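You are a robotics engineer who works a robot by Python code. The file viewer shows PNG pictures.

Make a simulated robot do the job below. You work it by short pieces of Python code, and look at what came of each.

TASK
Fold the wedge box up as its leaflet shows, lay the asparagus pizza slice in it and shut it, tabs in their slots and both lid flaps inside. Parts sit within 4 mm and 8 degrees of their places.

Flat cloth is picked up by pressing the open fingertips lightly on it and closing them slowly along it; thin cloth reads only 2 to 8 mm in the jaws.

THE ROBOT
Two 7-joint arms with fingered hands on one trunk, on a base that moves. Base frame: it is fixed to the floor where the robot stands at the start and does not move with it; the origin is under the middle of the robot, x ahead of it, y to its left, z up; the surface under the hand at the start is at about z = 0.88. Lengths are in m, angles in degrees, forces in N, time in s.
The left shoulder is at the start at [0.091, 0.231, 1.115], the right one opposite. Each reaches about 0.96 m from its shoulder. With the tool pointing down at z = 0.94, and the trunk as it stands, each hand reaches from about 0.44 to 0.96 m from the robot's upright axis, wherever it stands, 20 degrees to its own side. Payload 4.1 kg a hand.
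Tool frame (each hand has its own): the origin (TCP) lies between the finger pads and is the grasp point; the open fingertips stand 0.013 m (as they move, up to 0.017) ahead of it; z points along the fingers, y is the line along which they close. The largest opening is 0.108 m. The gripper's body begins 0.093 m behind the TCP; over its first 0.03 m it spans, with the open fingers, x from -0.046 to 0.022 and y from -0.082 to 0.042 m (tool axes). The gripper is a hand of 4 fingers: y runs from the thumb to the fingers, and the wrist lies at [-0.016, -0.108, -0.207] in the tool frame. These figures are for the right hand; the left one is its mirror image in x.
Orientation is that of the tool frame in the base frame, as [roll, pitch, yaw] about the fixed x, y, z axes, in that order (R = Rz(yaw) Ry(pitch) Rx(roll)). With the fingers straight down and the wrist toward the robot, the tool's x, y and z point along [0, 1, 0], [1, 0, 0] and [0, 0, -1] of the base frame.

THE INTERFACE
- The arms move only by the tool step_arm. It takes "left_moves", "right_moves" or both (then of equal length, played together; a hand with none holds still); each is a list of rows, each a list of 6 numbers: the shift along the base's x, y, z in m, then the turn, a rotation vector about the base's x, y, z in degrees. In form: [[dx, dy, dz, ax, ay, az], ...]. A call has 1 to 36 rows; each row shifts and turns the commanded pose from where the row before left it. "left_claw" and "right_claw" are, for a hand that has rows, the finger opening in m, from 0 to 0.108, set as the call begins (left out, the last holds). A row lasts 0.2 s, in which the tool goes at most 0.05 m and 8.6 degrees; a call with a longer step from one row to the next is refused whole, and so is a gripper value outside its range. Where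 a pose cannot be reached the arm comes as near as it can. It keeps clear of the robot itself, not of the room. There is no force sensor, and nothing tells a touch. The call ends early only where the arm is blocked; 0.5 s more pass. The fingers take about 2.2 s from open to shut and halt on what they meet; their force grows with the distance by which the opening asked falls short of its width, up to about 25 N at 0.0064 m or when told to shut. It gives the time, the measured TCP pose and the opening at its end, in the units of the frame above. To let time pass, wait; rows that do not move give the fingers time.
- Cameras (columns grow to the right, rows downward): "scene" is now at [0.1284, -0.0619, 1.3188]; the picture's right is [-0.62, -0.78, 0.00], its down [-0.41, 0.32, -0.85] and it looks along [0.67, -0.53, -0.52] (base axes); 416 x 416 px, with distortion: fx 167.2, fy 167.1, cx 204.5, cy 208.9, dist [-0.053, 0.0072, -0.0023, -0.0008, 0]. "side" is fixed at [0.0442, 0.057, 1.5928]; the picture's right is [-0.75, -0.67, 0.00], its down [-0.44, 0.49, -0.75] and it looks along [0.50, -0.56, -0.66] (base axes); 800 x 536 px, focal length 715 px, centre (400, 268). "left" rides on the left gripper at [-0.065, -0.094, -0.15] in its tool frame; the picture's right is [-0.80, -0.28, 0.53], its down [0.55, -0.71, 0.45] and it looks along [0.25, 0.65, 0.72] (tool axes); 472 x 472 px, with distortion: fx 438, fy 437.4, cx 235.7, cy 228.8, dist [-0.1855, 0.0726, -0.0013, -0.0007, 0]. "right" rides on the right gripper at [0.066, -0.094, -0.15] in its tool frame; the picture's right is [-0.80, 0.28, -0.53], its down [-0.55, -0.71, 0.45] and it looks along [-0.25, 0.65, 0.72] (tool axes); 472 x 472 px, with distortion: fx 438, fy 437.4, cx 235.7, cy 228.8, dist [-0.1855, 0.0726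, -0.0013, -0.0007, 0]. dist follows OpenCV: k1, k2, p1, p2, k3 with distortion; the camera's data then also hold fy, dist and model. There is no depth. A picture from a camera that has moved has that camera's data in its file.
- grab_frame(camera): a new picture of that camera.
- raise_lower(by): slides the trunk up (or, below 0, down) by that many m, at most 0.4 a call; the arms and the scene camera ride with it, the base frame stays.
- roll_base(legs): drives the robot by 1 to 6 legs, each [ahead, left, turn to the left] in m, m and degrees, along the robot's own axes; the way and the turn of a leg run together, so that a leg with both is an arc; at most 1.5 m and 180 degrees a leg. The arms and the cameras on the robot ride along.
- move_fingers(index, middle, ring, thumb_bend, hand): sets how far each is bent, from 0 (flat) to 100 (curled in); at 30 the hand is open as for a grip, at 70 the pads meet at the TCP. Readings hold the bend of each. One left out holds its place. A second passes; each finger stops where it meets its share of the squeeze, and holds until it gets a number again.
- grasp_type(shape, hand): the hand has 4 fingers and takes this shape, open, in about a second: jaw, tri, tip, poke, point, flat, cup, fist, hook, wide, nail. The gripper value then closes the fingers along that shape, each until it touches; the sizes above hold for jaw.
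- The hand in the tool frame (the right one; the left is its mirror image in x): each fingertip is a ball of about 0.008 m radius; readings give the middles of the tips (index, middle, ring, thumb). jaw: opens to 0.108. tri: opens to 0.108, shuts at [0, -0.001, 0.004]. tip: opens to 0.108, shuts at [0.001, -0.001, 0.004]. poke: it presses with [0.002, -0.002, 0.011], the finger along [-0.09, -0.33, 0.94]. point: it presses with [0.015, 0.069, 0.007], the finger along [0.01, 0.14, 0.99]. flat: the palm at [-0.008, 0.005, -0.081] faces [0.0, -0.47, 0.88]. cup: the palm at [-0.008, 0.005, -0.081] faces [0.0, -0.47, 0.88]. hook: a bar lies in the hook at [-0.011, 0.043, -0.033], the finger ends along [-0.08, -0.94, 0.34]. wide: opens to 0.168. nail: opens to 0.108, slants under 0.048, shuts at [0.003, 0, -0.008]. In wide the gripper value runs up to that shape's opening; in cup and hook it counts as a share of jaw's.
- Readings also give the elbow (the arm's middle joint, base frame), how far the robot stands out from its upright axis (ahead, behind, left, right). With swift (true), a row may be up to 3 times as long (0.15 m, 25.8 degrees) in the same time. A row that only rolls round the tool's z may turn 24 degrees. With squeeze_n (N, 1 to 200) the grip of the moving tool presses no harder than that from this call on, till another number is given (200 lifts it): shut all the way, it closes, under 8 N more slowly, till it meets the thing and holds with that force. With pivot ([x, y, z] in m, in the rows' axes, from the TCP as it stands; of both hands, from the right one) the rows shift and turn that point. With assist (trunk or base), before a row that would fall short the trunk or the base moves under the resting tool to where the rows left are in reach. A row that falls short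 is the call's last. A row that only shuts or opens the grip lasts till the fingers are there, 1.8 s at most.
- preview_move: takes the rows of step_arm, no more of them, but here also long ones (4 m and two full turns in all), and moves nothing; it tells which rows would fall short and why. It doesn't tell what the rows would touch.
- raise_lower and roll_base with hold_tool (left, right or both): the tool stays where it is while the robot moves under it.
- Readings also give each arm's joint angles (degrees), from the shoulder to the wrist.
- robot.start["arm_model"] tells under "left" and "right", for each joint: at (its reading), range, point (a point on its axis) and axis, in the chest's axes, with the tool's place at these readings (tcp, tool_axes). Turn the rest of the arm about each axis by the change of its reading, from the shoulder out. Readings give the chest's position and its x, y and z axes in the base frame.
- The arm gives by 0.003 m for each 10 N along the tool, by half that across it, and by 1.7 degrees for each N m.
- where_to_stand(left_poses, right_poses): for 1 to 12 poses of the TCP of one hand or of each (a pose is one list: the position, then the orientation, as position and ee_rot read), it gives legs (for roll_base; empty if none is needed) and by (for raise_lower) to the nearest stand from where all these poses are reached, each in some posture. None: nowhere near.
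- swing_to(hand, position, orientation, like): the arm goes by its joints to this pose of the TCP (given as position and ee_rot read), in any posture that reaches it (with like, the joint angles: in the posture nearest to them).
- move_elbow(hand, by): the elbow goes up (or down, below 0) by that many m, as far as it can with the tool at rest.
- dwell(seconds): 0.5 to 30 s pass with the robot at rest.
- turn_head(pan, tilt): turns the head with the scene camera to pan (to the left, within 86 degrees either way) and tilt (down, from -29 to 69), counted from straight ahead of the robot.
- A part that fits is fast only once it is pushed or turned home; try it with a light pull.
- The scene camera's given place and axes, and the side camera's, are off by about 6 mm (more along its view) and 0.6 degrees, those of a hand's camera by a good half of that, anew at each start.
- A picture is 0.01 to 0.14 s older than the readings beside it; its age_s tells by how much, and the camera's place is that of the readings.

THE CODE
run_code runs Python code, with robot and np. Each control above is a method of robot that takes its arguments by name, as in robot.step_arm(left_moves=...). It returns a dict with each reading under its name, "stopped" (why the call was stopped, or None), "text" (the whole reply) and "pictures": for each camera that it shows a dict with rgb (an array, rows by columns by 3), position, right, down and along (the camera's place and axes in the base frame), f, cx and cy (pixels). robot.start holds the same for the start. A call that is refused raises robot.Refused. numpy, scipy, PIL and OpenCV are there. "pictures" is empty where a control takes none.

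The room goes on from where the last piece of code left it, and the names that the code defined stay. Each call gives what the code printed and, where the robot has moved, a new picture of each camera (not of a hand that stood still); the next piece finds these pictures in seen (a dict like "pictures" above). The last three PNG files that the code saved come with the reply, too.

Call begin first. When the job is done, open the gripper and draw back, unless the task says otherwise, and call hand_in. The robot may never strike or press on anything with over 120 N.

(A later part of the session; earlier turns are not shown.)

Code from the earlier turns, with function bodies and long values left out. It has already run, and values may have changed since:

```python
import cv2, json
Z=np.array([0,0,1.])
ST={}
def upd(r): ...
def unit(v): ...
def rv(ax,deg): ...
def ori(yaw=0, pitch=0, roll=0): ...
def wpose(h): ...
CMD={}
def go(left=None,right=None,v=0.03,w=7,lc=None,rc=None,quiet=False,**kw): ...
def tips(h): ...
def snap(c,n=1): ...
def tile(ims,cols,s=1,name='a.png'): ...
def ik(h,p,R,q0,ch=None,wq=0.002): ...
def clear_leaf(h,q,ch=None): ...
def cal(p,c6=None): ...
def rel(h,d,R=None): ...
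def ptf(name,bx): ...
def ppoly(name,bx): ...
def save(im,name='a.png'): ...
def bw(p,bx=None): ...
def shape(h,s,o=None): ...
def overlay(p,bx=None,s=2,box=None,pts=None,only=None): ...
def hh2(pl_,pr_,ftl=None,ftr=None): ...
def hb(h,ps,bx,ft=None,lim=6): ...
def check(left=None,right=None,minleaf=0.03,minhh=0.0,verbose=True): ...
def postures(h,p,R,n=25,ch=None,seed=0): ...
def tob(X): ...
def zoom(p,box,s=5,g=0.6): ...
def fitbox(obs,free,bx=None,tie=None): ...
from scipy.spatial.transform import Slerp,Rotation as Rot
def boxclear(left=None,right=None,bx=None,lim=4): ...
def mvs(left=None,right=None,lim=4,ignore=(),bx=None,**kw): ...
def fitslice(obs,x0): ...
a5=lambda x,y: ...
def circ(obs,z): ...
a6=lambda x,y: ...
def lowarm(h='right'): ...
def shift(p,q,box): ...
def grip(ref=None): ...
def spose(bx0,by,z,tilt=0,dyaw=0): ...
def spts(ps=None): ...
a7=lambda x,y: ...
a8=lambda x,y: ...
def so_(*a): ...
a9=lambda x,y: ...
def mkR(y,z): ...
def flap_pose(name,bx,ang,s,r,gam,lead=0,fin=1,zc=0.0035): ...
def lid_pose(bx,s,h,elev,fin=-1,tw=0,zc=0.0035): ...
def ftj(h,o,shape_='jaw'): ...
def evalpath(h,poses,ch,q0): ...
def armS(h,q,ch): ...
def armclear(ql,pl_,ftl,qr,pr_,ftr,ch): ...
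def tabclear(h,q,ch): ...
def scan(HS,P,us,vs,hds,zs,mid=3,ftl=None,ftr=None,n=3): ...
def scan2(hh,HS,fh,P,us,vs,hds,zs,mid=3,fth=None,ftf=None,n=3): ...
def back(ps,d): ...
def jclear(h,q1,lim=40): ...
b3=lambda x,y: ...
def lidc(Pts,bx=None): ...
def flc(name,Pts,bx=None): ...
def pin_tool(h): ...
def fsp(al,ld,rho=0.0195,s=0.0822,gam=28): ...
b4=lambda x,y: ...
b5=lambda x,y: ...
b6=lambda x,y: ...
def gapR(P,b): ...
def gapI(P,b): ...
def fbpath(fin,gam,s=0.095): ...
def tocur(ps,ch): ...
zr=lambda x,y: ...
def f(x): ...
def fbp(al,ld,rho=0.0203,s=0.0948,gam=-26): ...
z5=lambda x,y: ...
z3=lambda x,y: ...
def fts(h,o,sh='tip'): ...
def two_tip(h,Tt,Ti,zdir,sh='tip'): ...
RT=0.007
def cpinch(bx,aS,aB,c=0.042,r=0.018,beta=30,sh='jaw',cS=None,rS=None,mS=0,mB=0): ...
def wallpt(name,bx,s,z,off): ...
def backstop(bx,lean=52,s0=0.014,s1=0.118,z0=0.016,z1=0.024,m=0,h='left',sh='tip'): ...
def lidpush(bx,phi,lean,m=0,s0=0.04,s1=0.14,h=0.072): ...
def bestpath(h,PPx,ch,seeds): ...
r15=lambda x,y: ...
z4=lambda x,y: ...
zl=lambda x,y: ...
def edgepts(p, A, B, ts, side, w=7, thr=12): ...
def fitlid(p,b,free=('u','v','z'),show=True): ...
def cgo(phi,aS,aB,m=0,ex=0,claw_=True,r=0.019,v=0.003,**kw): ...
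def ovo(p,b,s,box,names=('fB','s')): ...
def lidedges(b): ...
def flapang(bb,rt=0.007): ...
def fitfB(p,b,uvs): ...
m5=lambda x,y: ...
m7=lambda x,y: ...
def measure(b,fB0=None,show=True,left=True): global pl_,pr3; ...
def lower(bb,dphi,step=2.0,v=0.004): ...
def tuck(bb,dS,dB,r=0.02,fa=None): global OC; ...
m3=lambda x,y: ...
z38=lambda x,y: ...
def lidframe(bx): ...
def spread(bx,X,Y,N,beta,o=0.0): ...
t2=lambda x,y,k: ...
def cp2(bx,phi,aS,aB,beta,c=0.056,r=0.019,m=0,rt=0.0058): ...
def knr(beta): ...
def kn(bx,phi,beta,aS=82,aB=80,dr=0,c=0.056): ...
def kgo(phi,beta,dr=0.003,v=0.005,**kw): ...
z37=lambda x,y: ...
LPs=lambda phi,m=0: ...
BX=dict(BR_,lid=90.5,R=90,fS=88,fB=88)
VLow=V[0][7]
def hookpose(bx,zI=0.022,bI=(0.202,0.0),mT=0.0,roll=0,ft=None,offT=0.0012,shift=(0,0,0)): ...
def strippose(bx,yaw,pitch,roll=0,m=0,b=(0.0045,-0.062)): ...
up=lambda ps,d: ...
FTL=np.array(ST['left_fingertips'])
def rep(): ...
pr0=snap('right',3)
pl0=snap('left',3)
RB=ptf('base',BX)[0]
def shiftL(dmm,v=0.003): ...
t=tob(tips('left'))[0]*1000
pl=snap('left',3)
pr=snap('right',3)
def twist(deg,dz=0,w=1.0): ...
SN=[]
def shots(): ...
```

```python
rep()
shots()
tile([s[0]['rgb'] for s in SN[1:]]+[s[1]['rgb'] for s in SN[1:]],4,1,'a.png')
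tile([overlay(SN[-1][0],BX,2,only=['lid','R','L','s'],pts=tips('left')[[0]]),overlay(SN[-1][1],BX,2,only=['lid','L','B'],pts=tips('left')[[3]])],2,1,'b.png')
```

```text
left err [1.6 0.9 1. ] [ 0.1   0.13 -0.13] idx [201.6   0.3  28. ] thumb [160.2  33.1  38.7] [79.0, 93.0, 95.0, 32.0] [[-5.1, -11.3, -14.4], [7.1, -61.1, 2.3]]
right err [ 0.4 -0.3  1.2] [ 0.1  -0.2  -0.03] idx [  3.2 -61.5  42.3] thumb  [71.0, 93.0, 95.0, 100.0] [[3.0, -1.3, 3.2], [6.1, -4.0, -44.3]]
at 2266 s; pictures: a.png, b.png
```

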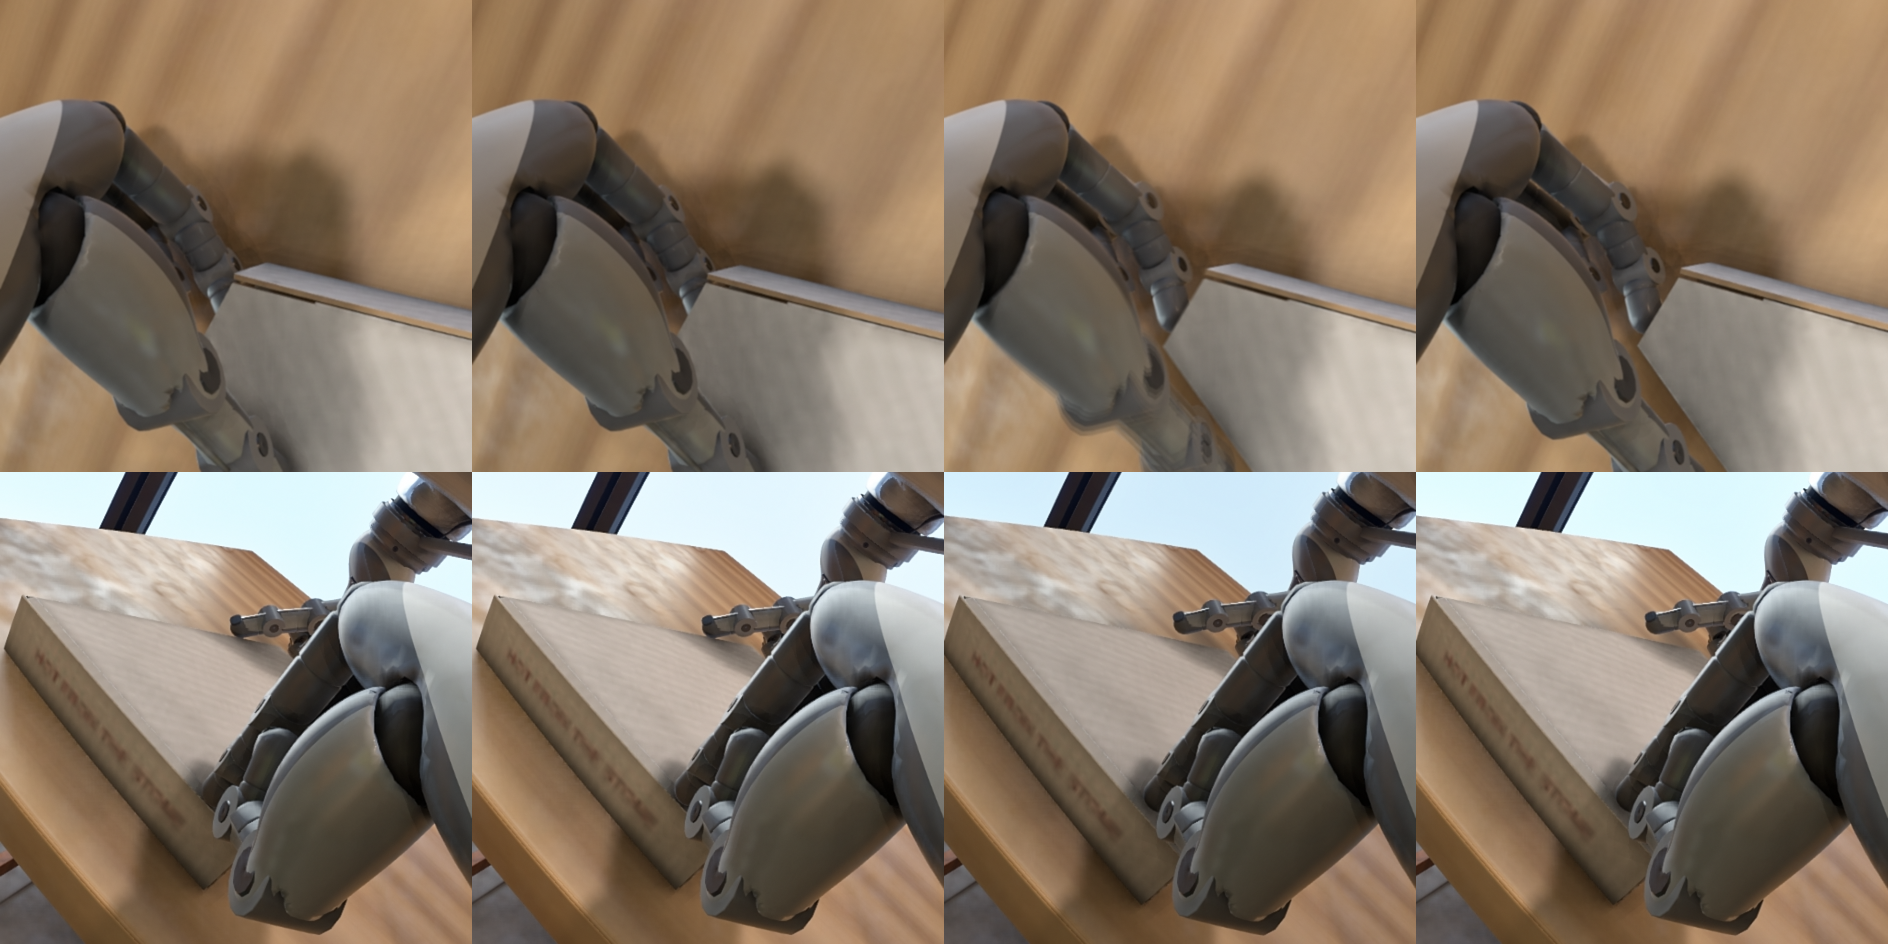

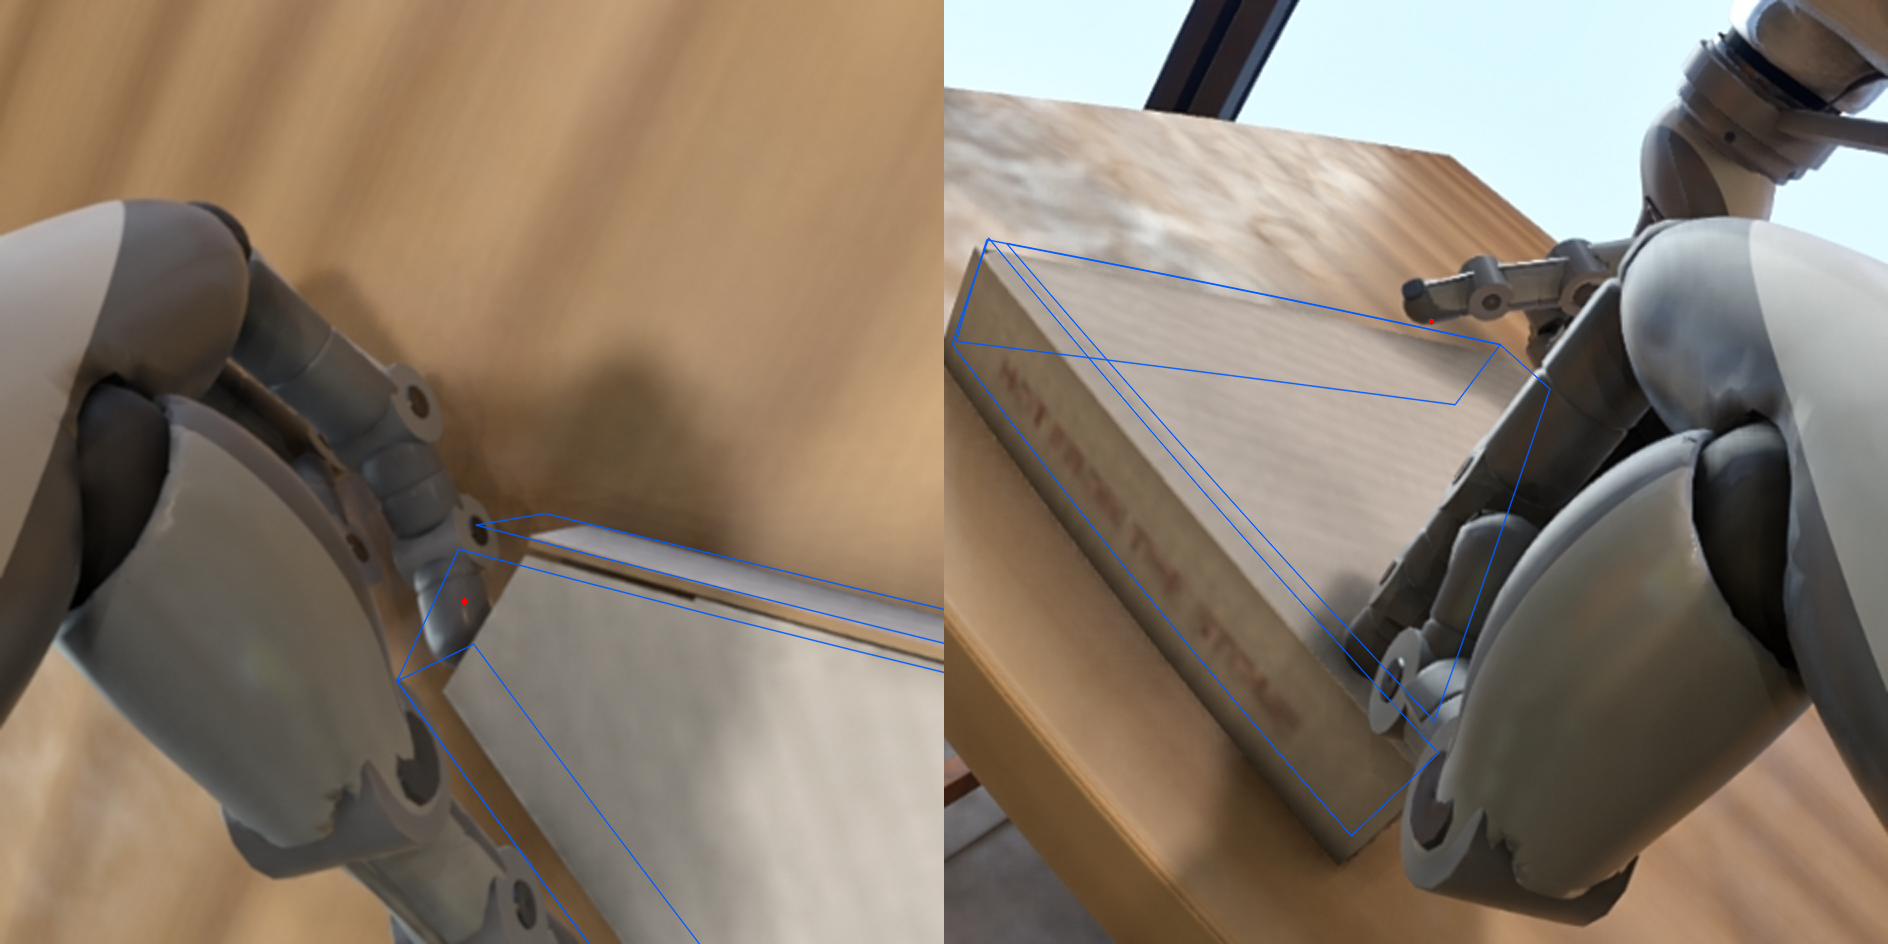

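```python
go(left=[rel('left',RB@np.array([0.010,0.002,0.002])),rel('left',RB@np.array([0.014,0.004,0.05]))],right=[rel('right',[0,0,0.01]),rel('right',[-0.02,-0.03,0.06])],v=0.008)
upd(robot.dwell(seconds=0.8));rep()
pl=snap('left',3);pr=snap('right',3)
tile([overlay(pl,BX,2,only=['lid','R','L','s']),overlay(pr,BX,2,only=['lid','R','B'])],2,1,'a.png')
```

```text
left at [0.4719 0.0821 0.9394] err mm [2.3 1.8 0.2] deg [ 0.1 -0.   0.1] bend [79.0, 93.0, 95.0, 22.0] elb [0.22 0.31 1.1 ] q [ 78  29 -50  56  62 -99  28]
right at [ 0.2308 -0.0067  0.9838] err mm [ 1.   0.2 -0.1] deg [ 0.1 -0.2 -0. ] bend [71.0, 93.0, 95.0, 100.0] elb [-0.13 -0.33  1.28] q [ 106   57 -116  120    1  -19  114]
left err [ 3.2  0.8 -0.2] [ 0.14 -0.01  0.06] idx [216.7   4.8  75.2] thumb [171.8  38.9  93.7] [79.0, 93.0, 95.0, 22.0] [[-4.9, -11.2, -12.6], [8.0, -67.9, -1.0]]
right err [ 1.3  0.4 -0.1] [ 0.06 -0.11 -0.02] idx [-12.7 -91.2 101.9] thumb  [71.0, 93.0, 95.0, 100.0] [[3.2, 0.4, 2.9], [6.1, -4.0, -44.3]]
at 2269 s; pictures: scene, right, left, side, a.png
```

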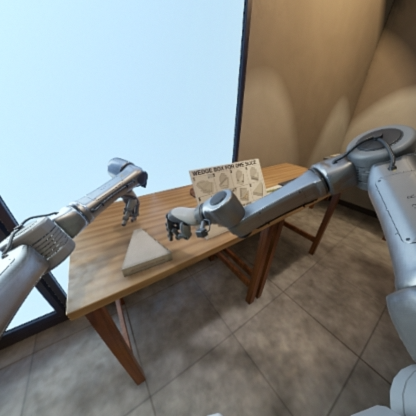

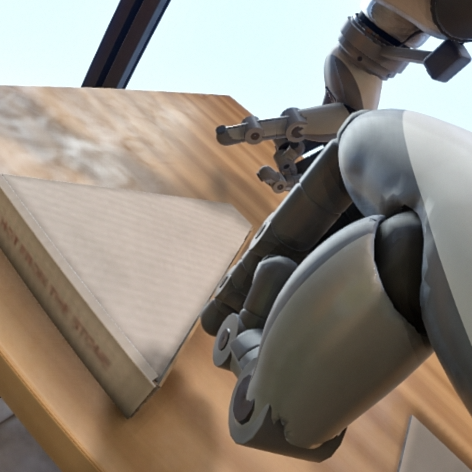

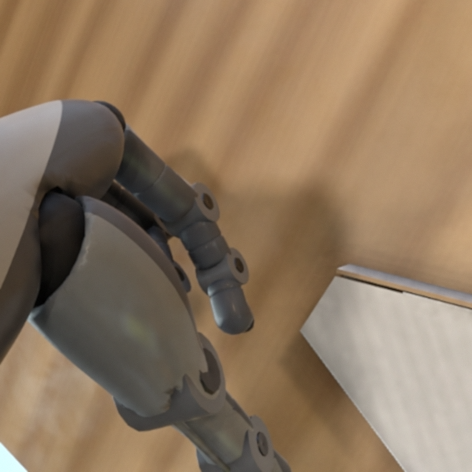

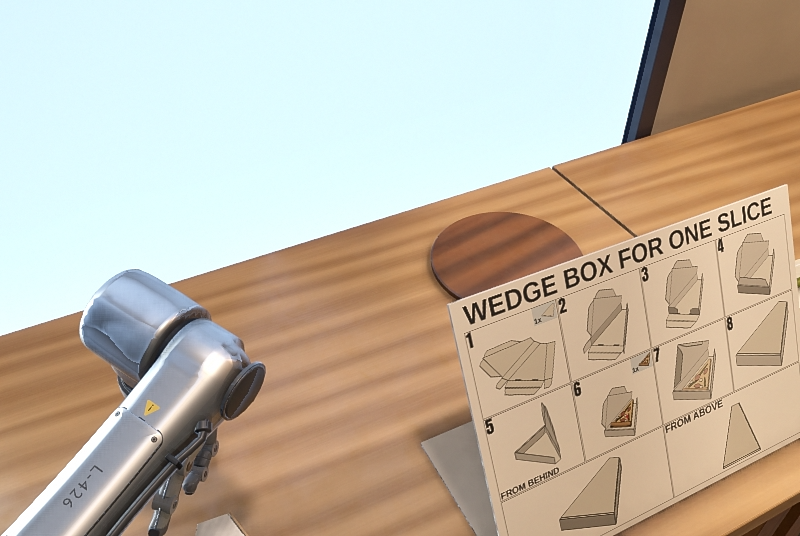

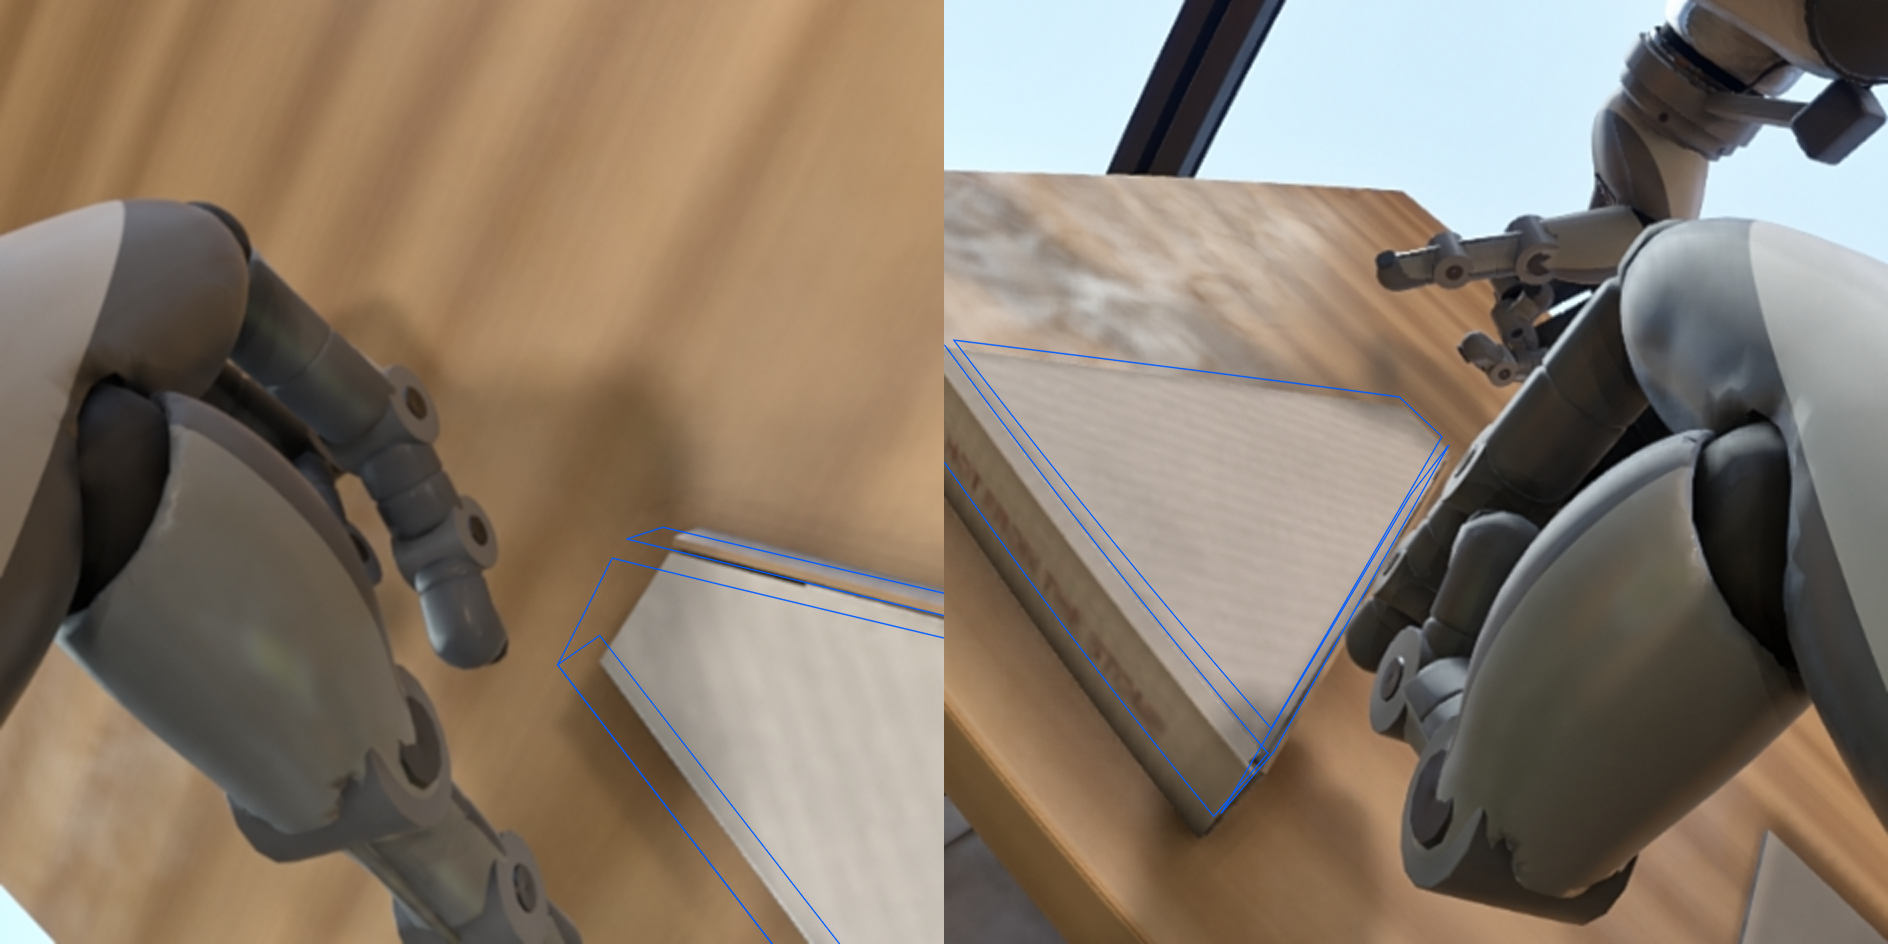

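```python
for n in('lid','R','B'): print(n,np.round(tob(ppoly(n,BX))*1000).tolist())
BX0=dict(BX)
obs=[(pl,'lid',0,(602/2-0.25,661/2-0.25)),(pr,'B',1,((1204-944)/2-0.25,836/2-0.25)),(pr,'lid',0,((1410-944)/2-0.25,409/2-0.25))]
BXn=fitbox(obs,['u','v','yaw'])
tile([overlay(pl,BXn,2,only=['lid','R','L','s']),overlay(pr,BXn,2,only=['lid','R','B'])],2,1,'a.png')
```

```text
lid [[203.0, 19.0, 35.0], [206.0, -10.0, 35.0], [9.0, -81.0, 34.0], [5.0, 85.0, 35.0]]
R [[204.0, -16.0, 0.0], [205.0, -15.0, 34.0], [2.0, -87.0, 35.0], [2.0, -87.0, 1.0]]
B [[0.0, 86.0, 0.0], [0.0, -86.0, 0.0], [0.0, -86.0, 36.0], [0.0, 86.0, 36.0]]
{'u': 0.2421, 'v': 0.0838, 'yaw': -4.8981} res [-2.3 -2.1 -1.5  2.8 -4.3 -0.3]
at 2269 s; pictures: a.png
```

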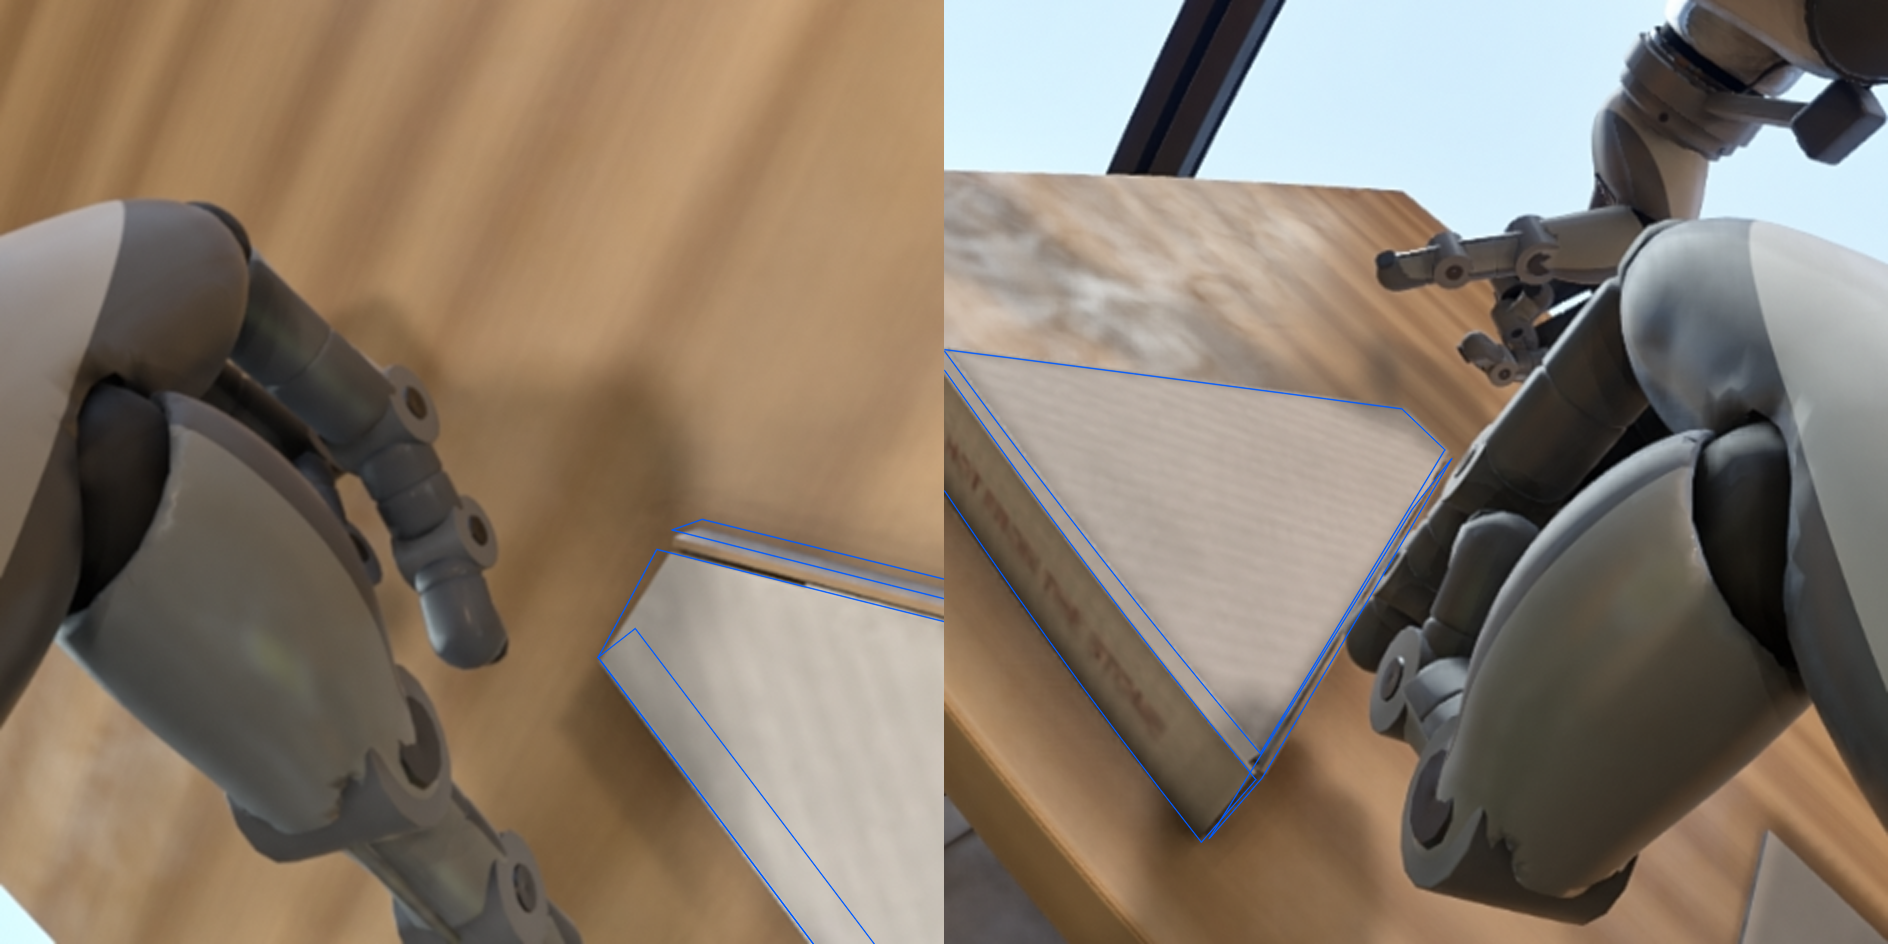

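```python
BX=dict(BXn);RB=ptf('base',BX)[0]
def rebox(ps,b0,b1):
    R0_,t0=ptf('base',b0);R1_,t1=ptf('base',b1);M=R1_@R0_.T
    return t1+M@(ps[0]-t0),Rot.from_matrix(M)*ps[1]
VLow2=rebox(VLow,BX0,BX)
print(hb('left',VLow2,BX,None,lim=30),hh2(VLow2,wpose('right')))
for q in postures('left',*VLow2,n=8): print(q.round())
RA=(np.array([0.17,-0.07,1.03]),ori(25,20,5))
print(hh2(VLow2,RA))
mvs(right=RA,lim=10)
print(check([up(CMD['left'],[-0.03,0.02,0.05]),up(VLow2,[0,0,0.05]),VLow2],None,0.03,0.01),boxclear([up(CMD['left'],[-0.03,0.02,0.05]),up(VLow2,[0,0,0.05]),VLow2],None,BX,15))
```

```text
{'lid': {'ttip': -4, 'td': 0, 'tm': 8}} (44, 'f1p', 'f1p')
[  84.   66. -106.  112.   65.   28.    4.]
[  81.   66.  -88.   97. -155.  -27. -129.]
[ 39.  46. -34.  91. -52.  39.  98.]
(138, 'f0p', 'f0m')
right at [ 0.1718 -0.0691  1.0307] err mm [1.8 0.9 0.7] deg [ 0.1 -0.2 -0. ] bend [71.0, 93.0, 95.0, 100.0] elb [-0.22 -0.36  1.32] q [ 115   72 -124  127    0  -10  113]
check ok leaf 0.146 hh 0.129 ik 0.0 {'left': [33, 36, -14, 112, 94, -51, -45]} 
True {('left', 'lid'): (-4, 'ttip', '73/74')}
at 2271 s; pictures: scene, right, side
```

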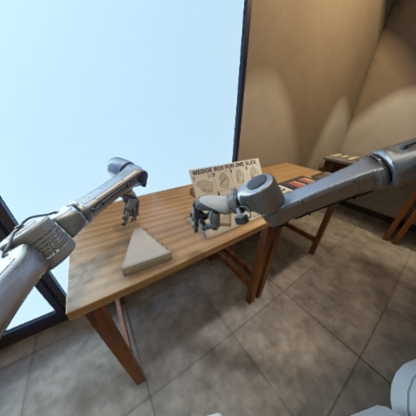

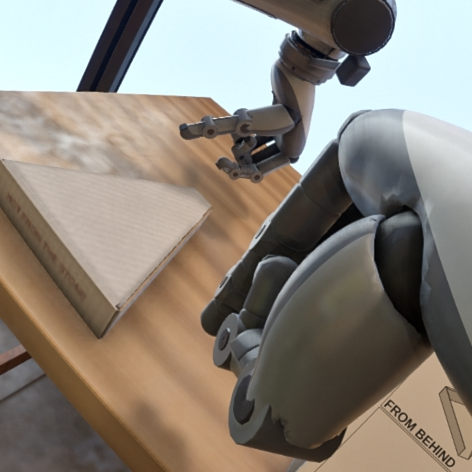

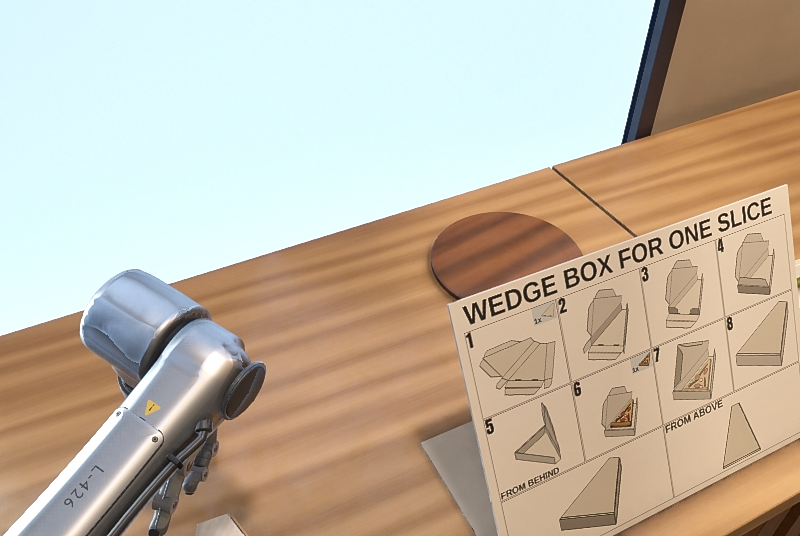

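```python
shape('left','poke');upd(robot.dwell(seconds=1.0))
mvs(left=[up(CMD['left'],[-0.03,0.02,0.05]),up(VLow2,[0,0,0.05]),VLow2],lim=12,minhh=0.02)
upd(robot.dwell(seconds=0.8))
pl=snap('left',4)
save(cv2.resize(pl['rgb'],None,fx=3,fy=3,interpolation=cv2.INTER_CUBIC),'a.png')
print(tob(cal(pl)['position'])*1000)
```

```text
left at [0.3041 0.0321 0.964 ] err mm [1.8 2.6 0.3] deg [ 0.1  0.3 -0.2] bend [71.0, 93.0, 95.0, 100.0] elb [0.14 0.51 0.91] q [ 34  41 -18 112  98 -46 -46]
[  4.2984 128.4076  99.3732]
at 2279 s; pictures: scene, left, side, a.png
```

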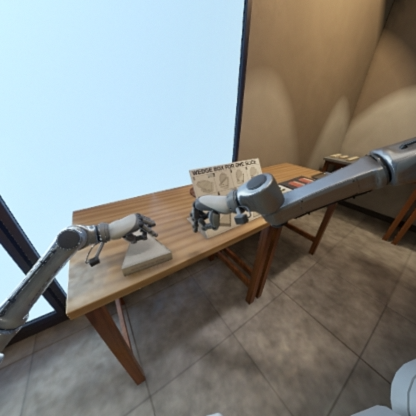

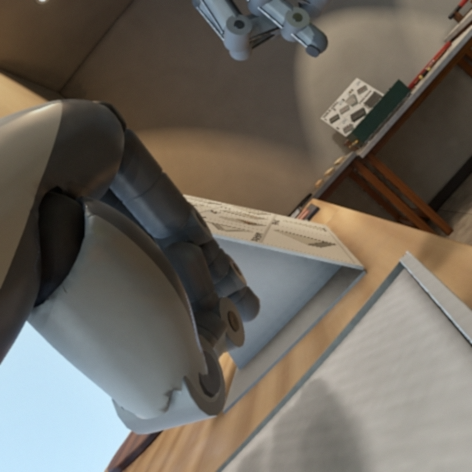

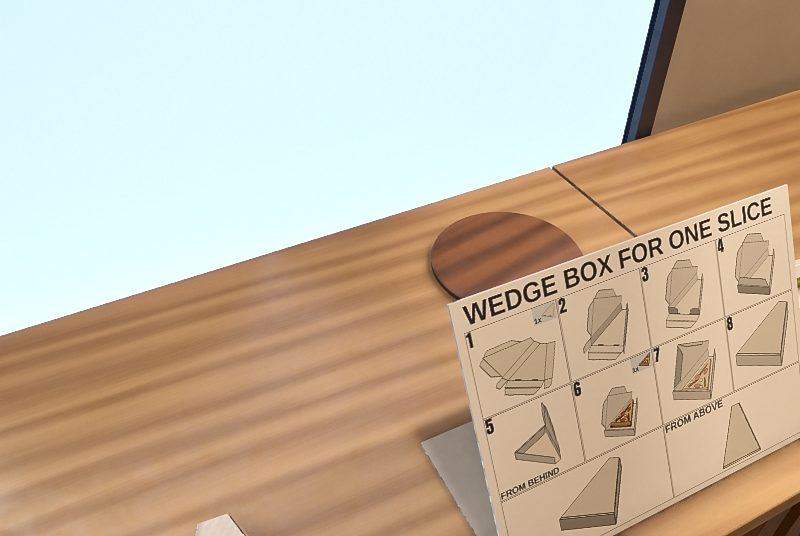

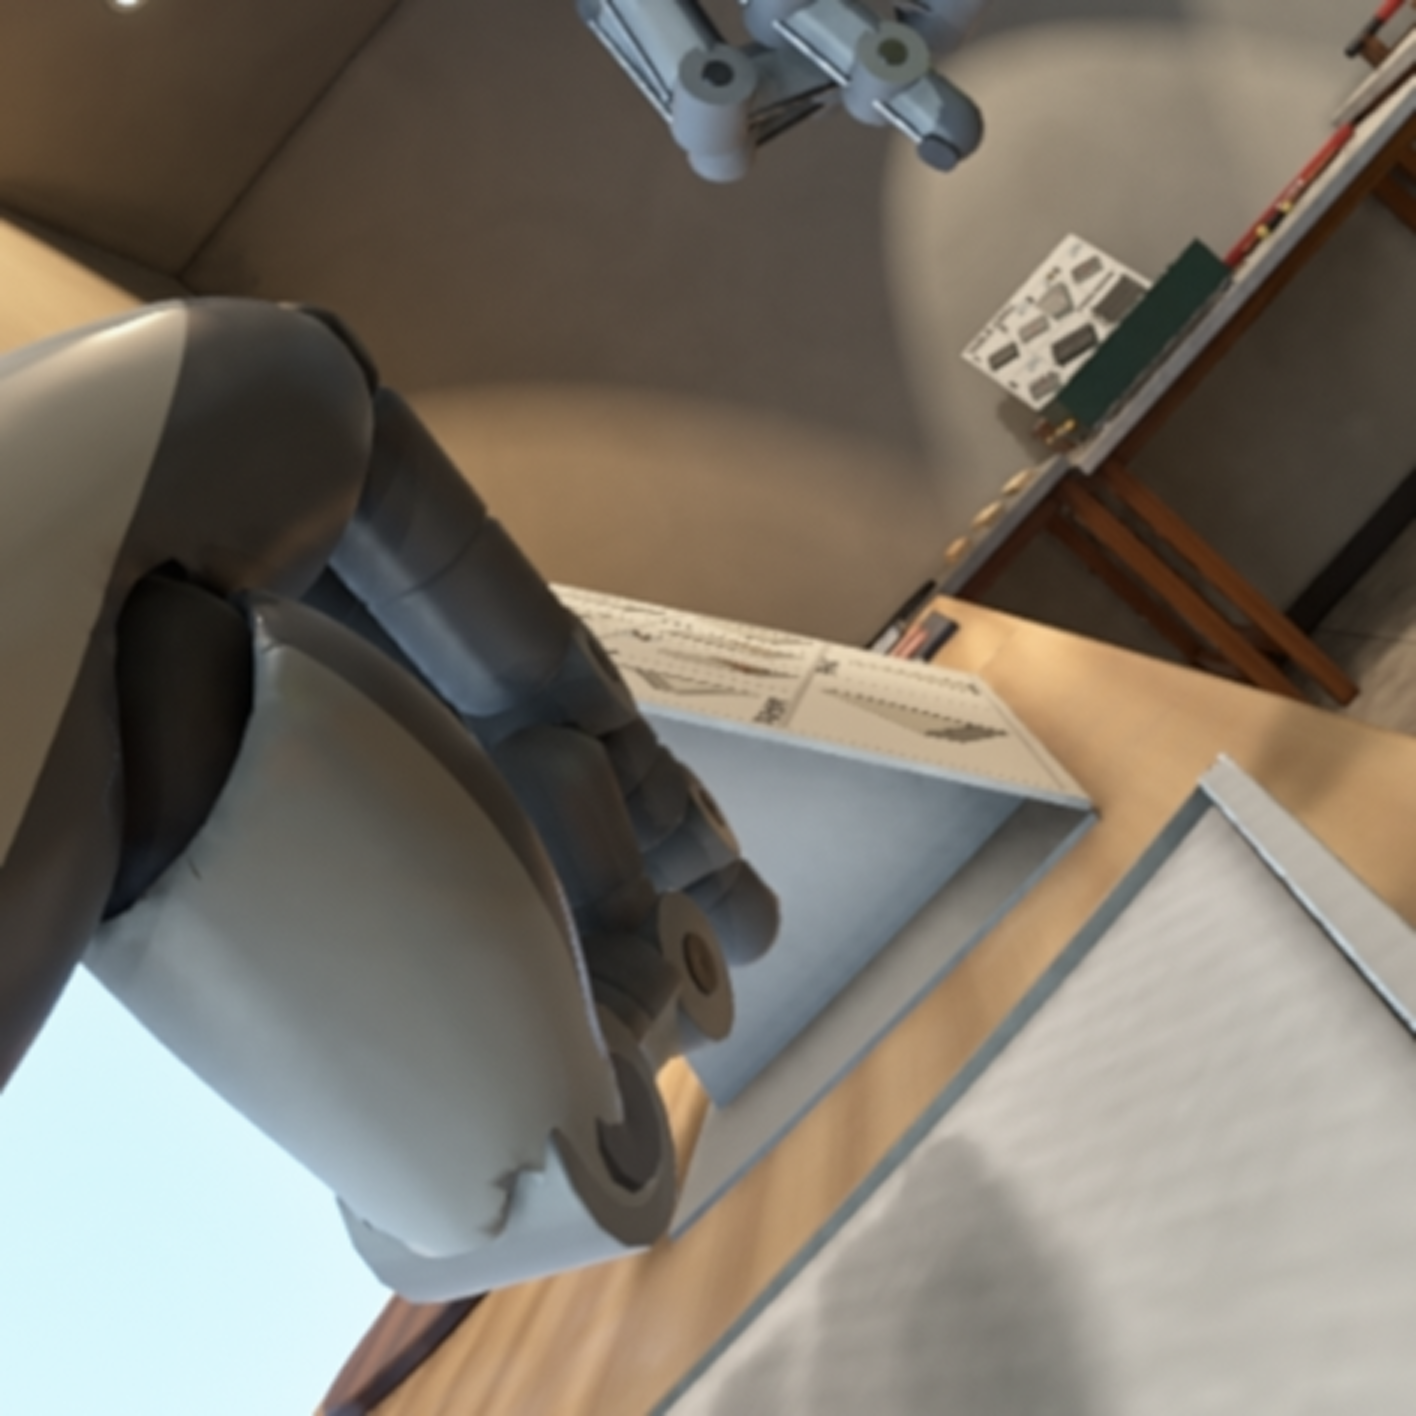

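```python
PL_ref=pl
mvs(left=[up(CMD['left'],[0,0.02,0.06])],lim=10)
upd(robot.move_fingers(index=79,hand='left'));upd(robot.dwell(seconds=1.0))
FTL=np.array(ST['left_fingertips']);print(np.round(FTL*1000,1))
FTR=np.array([[0.002,0.0005,0.003],[-0.0097,-0.0045,-0.0496],[-0.0269,-0.008,-0.0607],[0.0061,-0.004,-0.0443]])
def hookL(b,yaw,pit,rl=0):
    R=ori(yaw,pit,rl);return bw(np.array(b)/1000)-R.apply(FTL[0]),R
def wallR(bxx,yaw,pit,rl,m=0,off=0.0024):
    P,n=wallpt('R',BX,(bxx-2)/1000/np.cos(np.radians(19.3)),0.035+RT+m,-off);R=ori(yaw,pit,rl);return P-R.apply(FTR[0]),R
print(tob(wallR(130,0,0,0)[0]+ori(0,0,0).apply(FTR[0]))*1000)
ql0=np.array([82,19,-54,45,63,-94,18.]);qr0=np.array(ST['right_joint angles'],float)
for yl,pl_,rl_ in[(-5,-12,0),(-5,-12,-15),(-15,-12,0),(-15,-12,-15),(-5,-5,-15)]:
    HL=hookL([199.5,-1.5,24],yl,pl_,rl_);q,e1,e2=ik('left',*HL,ql0)
    print('L',yl,pl_,rl_,round(e1,1),q.round(),hb('left',HL,BX,FTL,lim=8))
    for b_ in(110,135):
      for y,p_,r_ in[(15,25,0),(15,25,20),(15,35,20),(40,30,10),(70,35,0)]:
        WR=wallR(b_,y,p_,r_);qr,e1,e2=ik('right',*WR,qr0)
        print('     R',b_,y,p_,r_,hh2(HL,WR,FTL,FTR),round(armclear(q,HL,FTL,qr,WR,FTR,None)*1000),'leaf',round(clear_leaf('right',qr)*1000),round(e1,1))
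```

```text
left at [0.3042 0.0524 1.0246] err mm [2.  2.9 0.9] deg [ 0.3  0.2 -0.1] bend [71.0, 93.0, 95.0, 100.0] elb [0.15 0.53 0.93] q [ 37  45 -14 115 100 -48 -40]
[[ -9.4  14.1   6.6]
 [ 10.   -3.8 -50.6]
 [ 26.7  -7.7 -60.3]
 [ -6.2  -3.6 -44.6]]
[128.391  -39.8818  42.    ]
L -5 -12 0 0.0 [  61.   31.  -39.   87.   41. -103.   64.] {'R': {'f0d': 6, 'f0tip': 7, 'f0m': 8}, 'lid': {'f0d': -2, 'f0m': 0, 'f0tip': 3}}
     R 110 15 25 0 (32, 'cam', 'palm') 32 leaf 131 0.0
     R 110 15 25 20 (36, 'cam', 'palm') 36 leaf 82 0.0
     R 110 15 35 20 (46, 'cam', 'palm') 46 leaf 75 0.0
     R 110 40 30 10 (34, 'cam', 'palm') 34 leaf 50 0.0
     R 110 70 35 0 (32, 'tp', 'f1p') 32 leaf -6 0.0
     R 135 15 25 0 (19, 'tp', 'f0p') 19 leaf 115 0.0
     R 135 15 25 20 (29, 'tp', 'f0m') 29 leaf 66 0.0
     R 135 15 35 20 (32, 'tp', 'f0m') 32 leaf 59 0.0
     R 135 40 30 10 (22, 'tp', 'f1p') 22 leaf 31 0.0
     R 135 70 35 0 (14, 'tp', 'f1p') 14 leaf -26 0.0
L -5 -12 -15 0.0 [ 53.  31. -29.  93.  40. -97.  67.] {'R': {'f0tip': 7, 'f0d': 7}, 'lid': {'f0d': -2, 'f0m': 1, 'f0tip': 3}}
     R 110 15 25 0 (50, 'cam', 'palm') 50 leaf 131 0.0
     R 110 15 25 20 (58, 'tp', 'f0m') 58 leaf 82 0.0
     R 110 15 35 20 (60, 'tp', 'f0m') 60 leaf 75 0.0
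     R 110 40 30 10 (49, 'tp', 'f1p') 49 leaf 50 0.0
     R 110 70 35 0 (45, 'tp', 'f1p') 45 leaf -6 0.0
     R 135 15 25 0 (32, 'tp', 'f0p') 32 leaf 115 0.0
     R 135 15 25 20 (39, 'tm', 'f0m') 39 leaf 66 0.0
     R 135 15 35 20 (41, 'tm', 'f0m') 41 leaf 59 0.0
     R 135 40 30 10 (36, 'tp', 'f1p') 36 leaf 31 0.0
     R 135 70 35 0 (29, 'tp', 'f1p') 29 leaf -26 0.0
L -15 -12 0 0.0 [ 61.  34. -40.  88.  45. -98.  56.] {'R': {'f0d': 5, 'f0m': 6, 'f0tip': 7}, 'lid': {'f0d': -2, 'f0m': 0, 'f0tip': 3}}
     R 110 15 25 0 (31, 'cam', 'palm') 31 leaf 131 0.0
     R 110 15 25 20 (39, 'cam', 'palm') 39 leaf 82 0.0
     R 110 15 35 20 (48, 'cam', 'palm') 48 leaf 75 0.0
     R 110 40 30 10 (36, 'cam', 'palm') 36 leaf 50 0.0
     R 110 70 35 0 (40, 'tp', 'f1p') 40 leaf -6 0.0
     R 135 15 25 0 (26, 'tp', 'f0p') 26 leaf 115 0.0
     R 135 15 25 20 (36, 'tp', 'f0m') 36 leaf 66 0.0
     R 135 15 35 20 (38, 'tm', 'f0m') 38 leaf 59 0.0
     R 135 40 30 10 (29, 'tp', 'f1p') 29 leaf 31 0.0
     R 135 70 35 0 (22, 'tp', 'f1p') 22 leaf -26 0.0
L -15 -12 -15 0.0 [ 54.  34. -30.  92.  47. -92.  58.] {'R': {'f0d': 6, 'f0tip': 7}, 'lid': {'f0d': -2, 'f0m': 1, 'f0tip': 3}}
     R 110 15 25 0 (55, 'cam', 'palm') 55 leaf 131 0.0
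     R 110 15 25 20 (66, 'tp', 'f0m') 66 leaf 82 0.0
     R 110 15 35 20 (68, 'tp', 'f0m') 68 leaf 75 0.0
     R 110 40 30 10 (58, 'tp', 'f1p') 58 leaf 50 0.0
     R 110 70 35 0 (54, 'tp', 'f1p') 54 leaf -6 0.0
     R 135 15 25 0 (41, 'tp', 'f0p') 41 leaf 115 0.0
     R 135 15 25 20 (44, 'tm', 'f0m') 44 leaf 66 0.0
     R 135 15 35 20 (46, 'tm', 'f0m') 46 leaf 59 0.0
     R 135 40 30 10 (43, 'tm', 'f0m') 43 leaf 31 0.0
     R 135 70 35 0 (37, 'tp', 'f1p') 37 leaf -26 0.0
L -5 -5 -15 0.0 [ 50.  30. -28.  98.  32. -95.  67.] {'R': {'f0tip': 7, 'f0d': 7}, 'lid': {'f0d': -3, 'f0m': -1, 'f0tip': 3}}
     R 110 15 25 0 (35, 'cam', 'palm') 35 leaf 131 0.0
     R 110 15 25 20 (53, 'tp', 'f0m') 53 leaf 82 0.0
     R 110 15 35 20 (54, 'tp', 'f0m') 54 leaf 75 0.0
     R 110 40 30 10 (47, 'tp', 'f1p') 47 leaf 50 0.0
     R 110 70 35 0 (42, 'tp', 'f1p') 42 leaf -6 0.0
     R 135 15 25 0 (30, 'tp', 'f0p') 30 leaf 115 0.0
     R 135 15 25 20 (37, 'tm', 'f0m') 37 leaf 66 0.0
     R 135 15 35 20 (38, 'tm', 'f0m') 38 leaf 59 0.0
     R 135 40 30 10 (34, 'tm', 'f0m') 34 leaf 31 0.0
     R 135 70 35 0 (29, 'tp', 'f1p') 29 leaf -26 0.0
at 2282 s; pictures: scene, left, side
```

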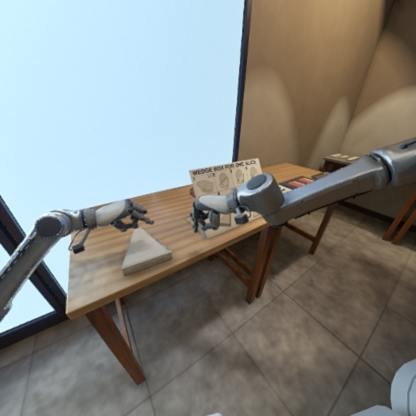

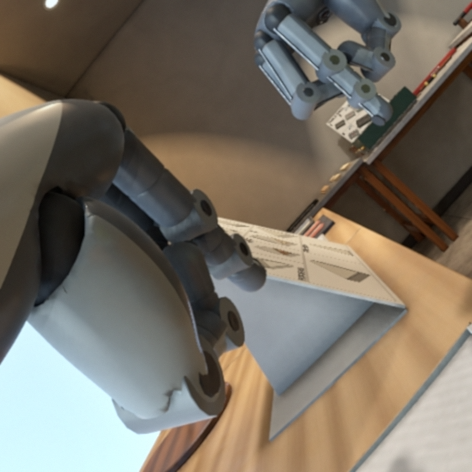

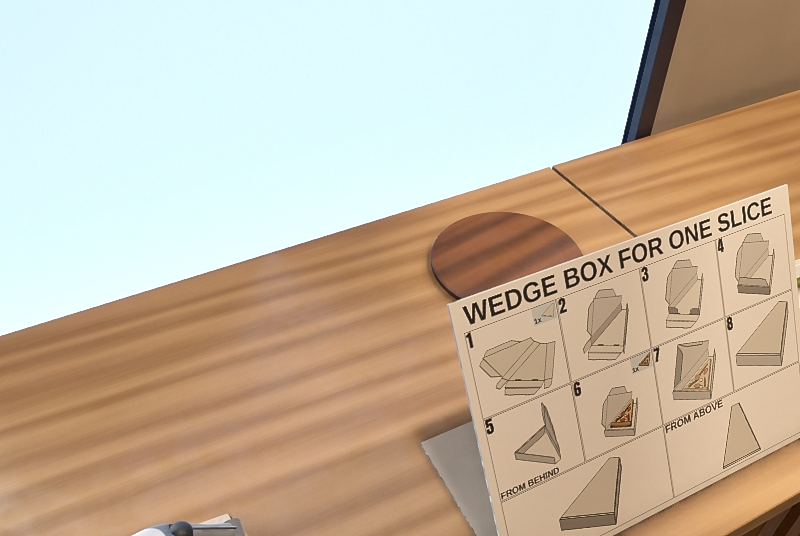

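```python
for i in range(3):
    upd(robot.dwell(seconds=1.0));print(ST['left_bend'],np.round(np.array(ST['left_fingertips'])[[0,3]]*1000,1).tolist())
```

```text
[59.0, 93.0, 95.0, 100.0] [[-9.4, 14.1, 6.6], [-6.2, -3.6, -44.6]]
[59.0, 93.0, 95.0, 100.0] [[-9.4, 14.1, 6.6], [-6.2, -3.6, -44.6]]
[59.0, 93.0, 95.0, 100.0] [[-9.4, 14.1, 6.6], [-6.2, -3.6, -44.6]]
at 2285 s; pictures: scene, side
```

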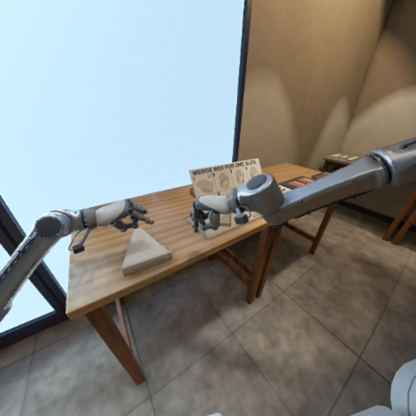

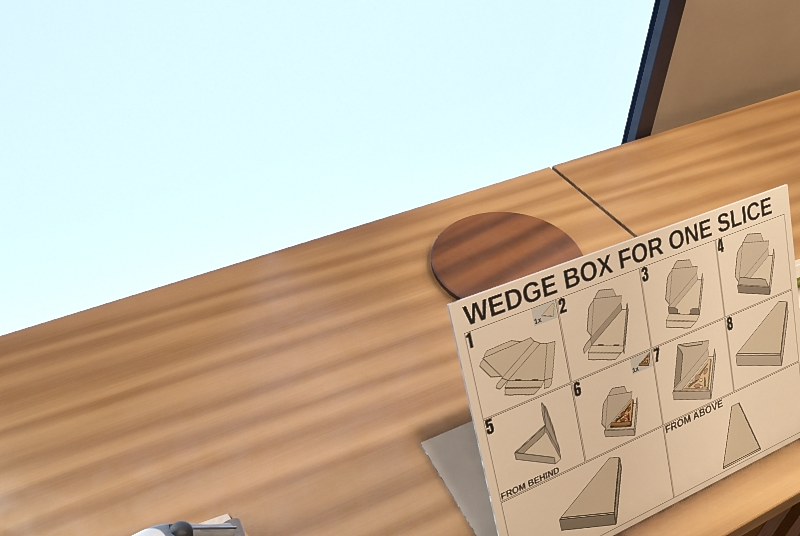

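```python
r=upd(robot.move_fingers(index=79,hand='left'));print(r['text'][:600])
for i in range(3):
    upd(robot.dwell(seconds=1.0));print(ST['left_bend'],np.round(np.array(ST['left_fingertips'])[[0,3]]*1000,1).tolist())
```

```text
time_s: 2286.0
left_position: [0.3028, -0.0602, 1.0243]
left_ee_rot: [133.4, -13.8, -27.7]
left_opening: 0.0357
left_shape: fingers
left_bend: [69.0, 93.0, 95.0, 100.0]
left_fingertips: [[-0.0083, 0.0078, 0.0048], [0.01, -0.0038, -0.0506], [0.0267, -0.0077, -0.0603], [-0.0062, -0.0036, -0.0446]]
left_joint angles: [37.3, 45.1, -14.3, 115.0, 99.8, -48.2, -39.8]
left_elbow: [0.3338, 0.4348, 0.9319]
right_position: [0.1348, -0.1257, 1.0312]
right_ee_rot: [159.8, -4.7, 95.7]
right_opening: 0.0
right_shape: poke
right_bend: [71.0, 93.0, 95.0, 100.0]
right_fingertips: [[0.0032, 0.0004, 0.0029], [-0.
[75.0, 93.0, 95.0, 100.0] [[-6.2, -3.3, -3.0], [-6.2, -3.6, -44.6]]
[79.0, 93.0, 95.0, 100.0] [[-5.1, -10.4, -12.7], [-6.2, -3.6, -44.6]]
[79.0, 93.0, 95.0, 100.0] [[-5.1, -10.4, -12.7], [-6.2, -3.6, -44.6]]
at 2289 s; pictures: scene, left, side
```

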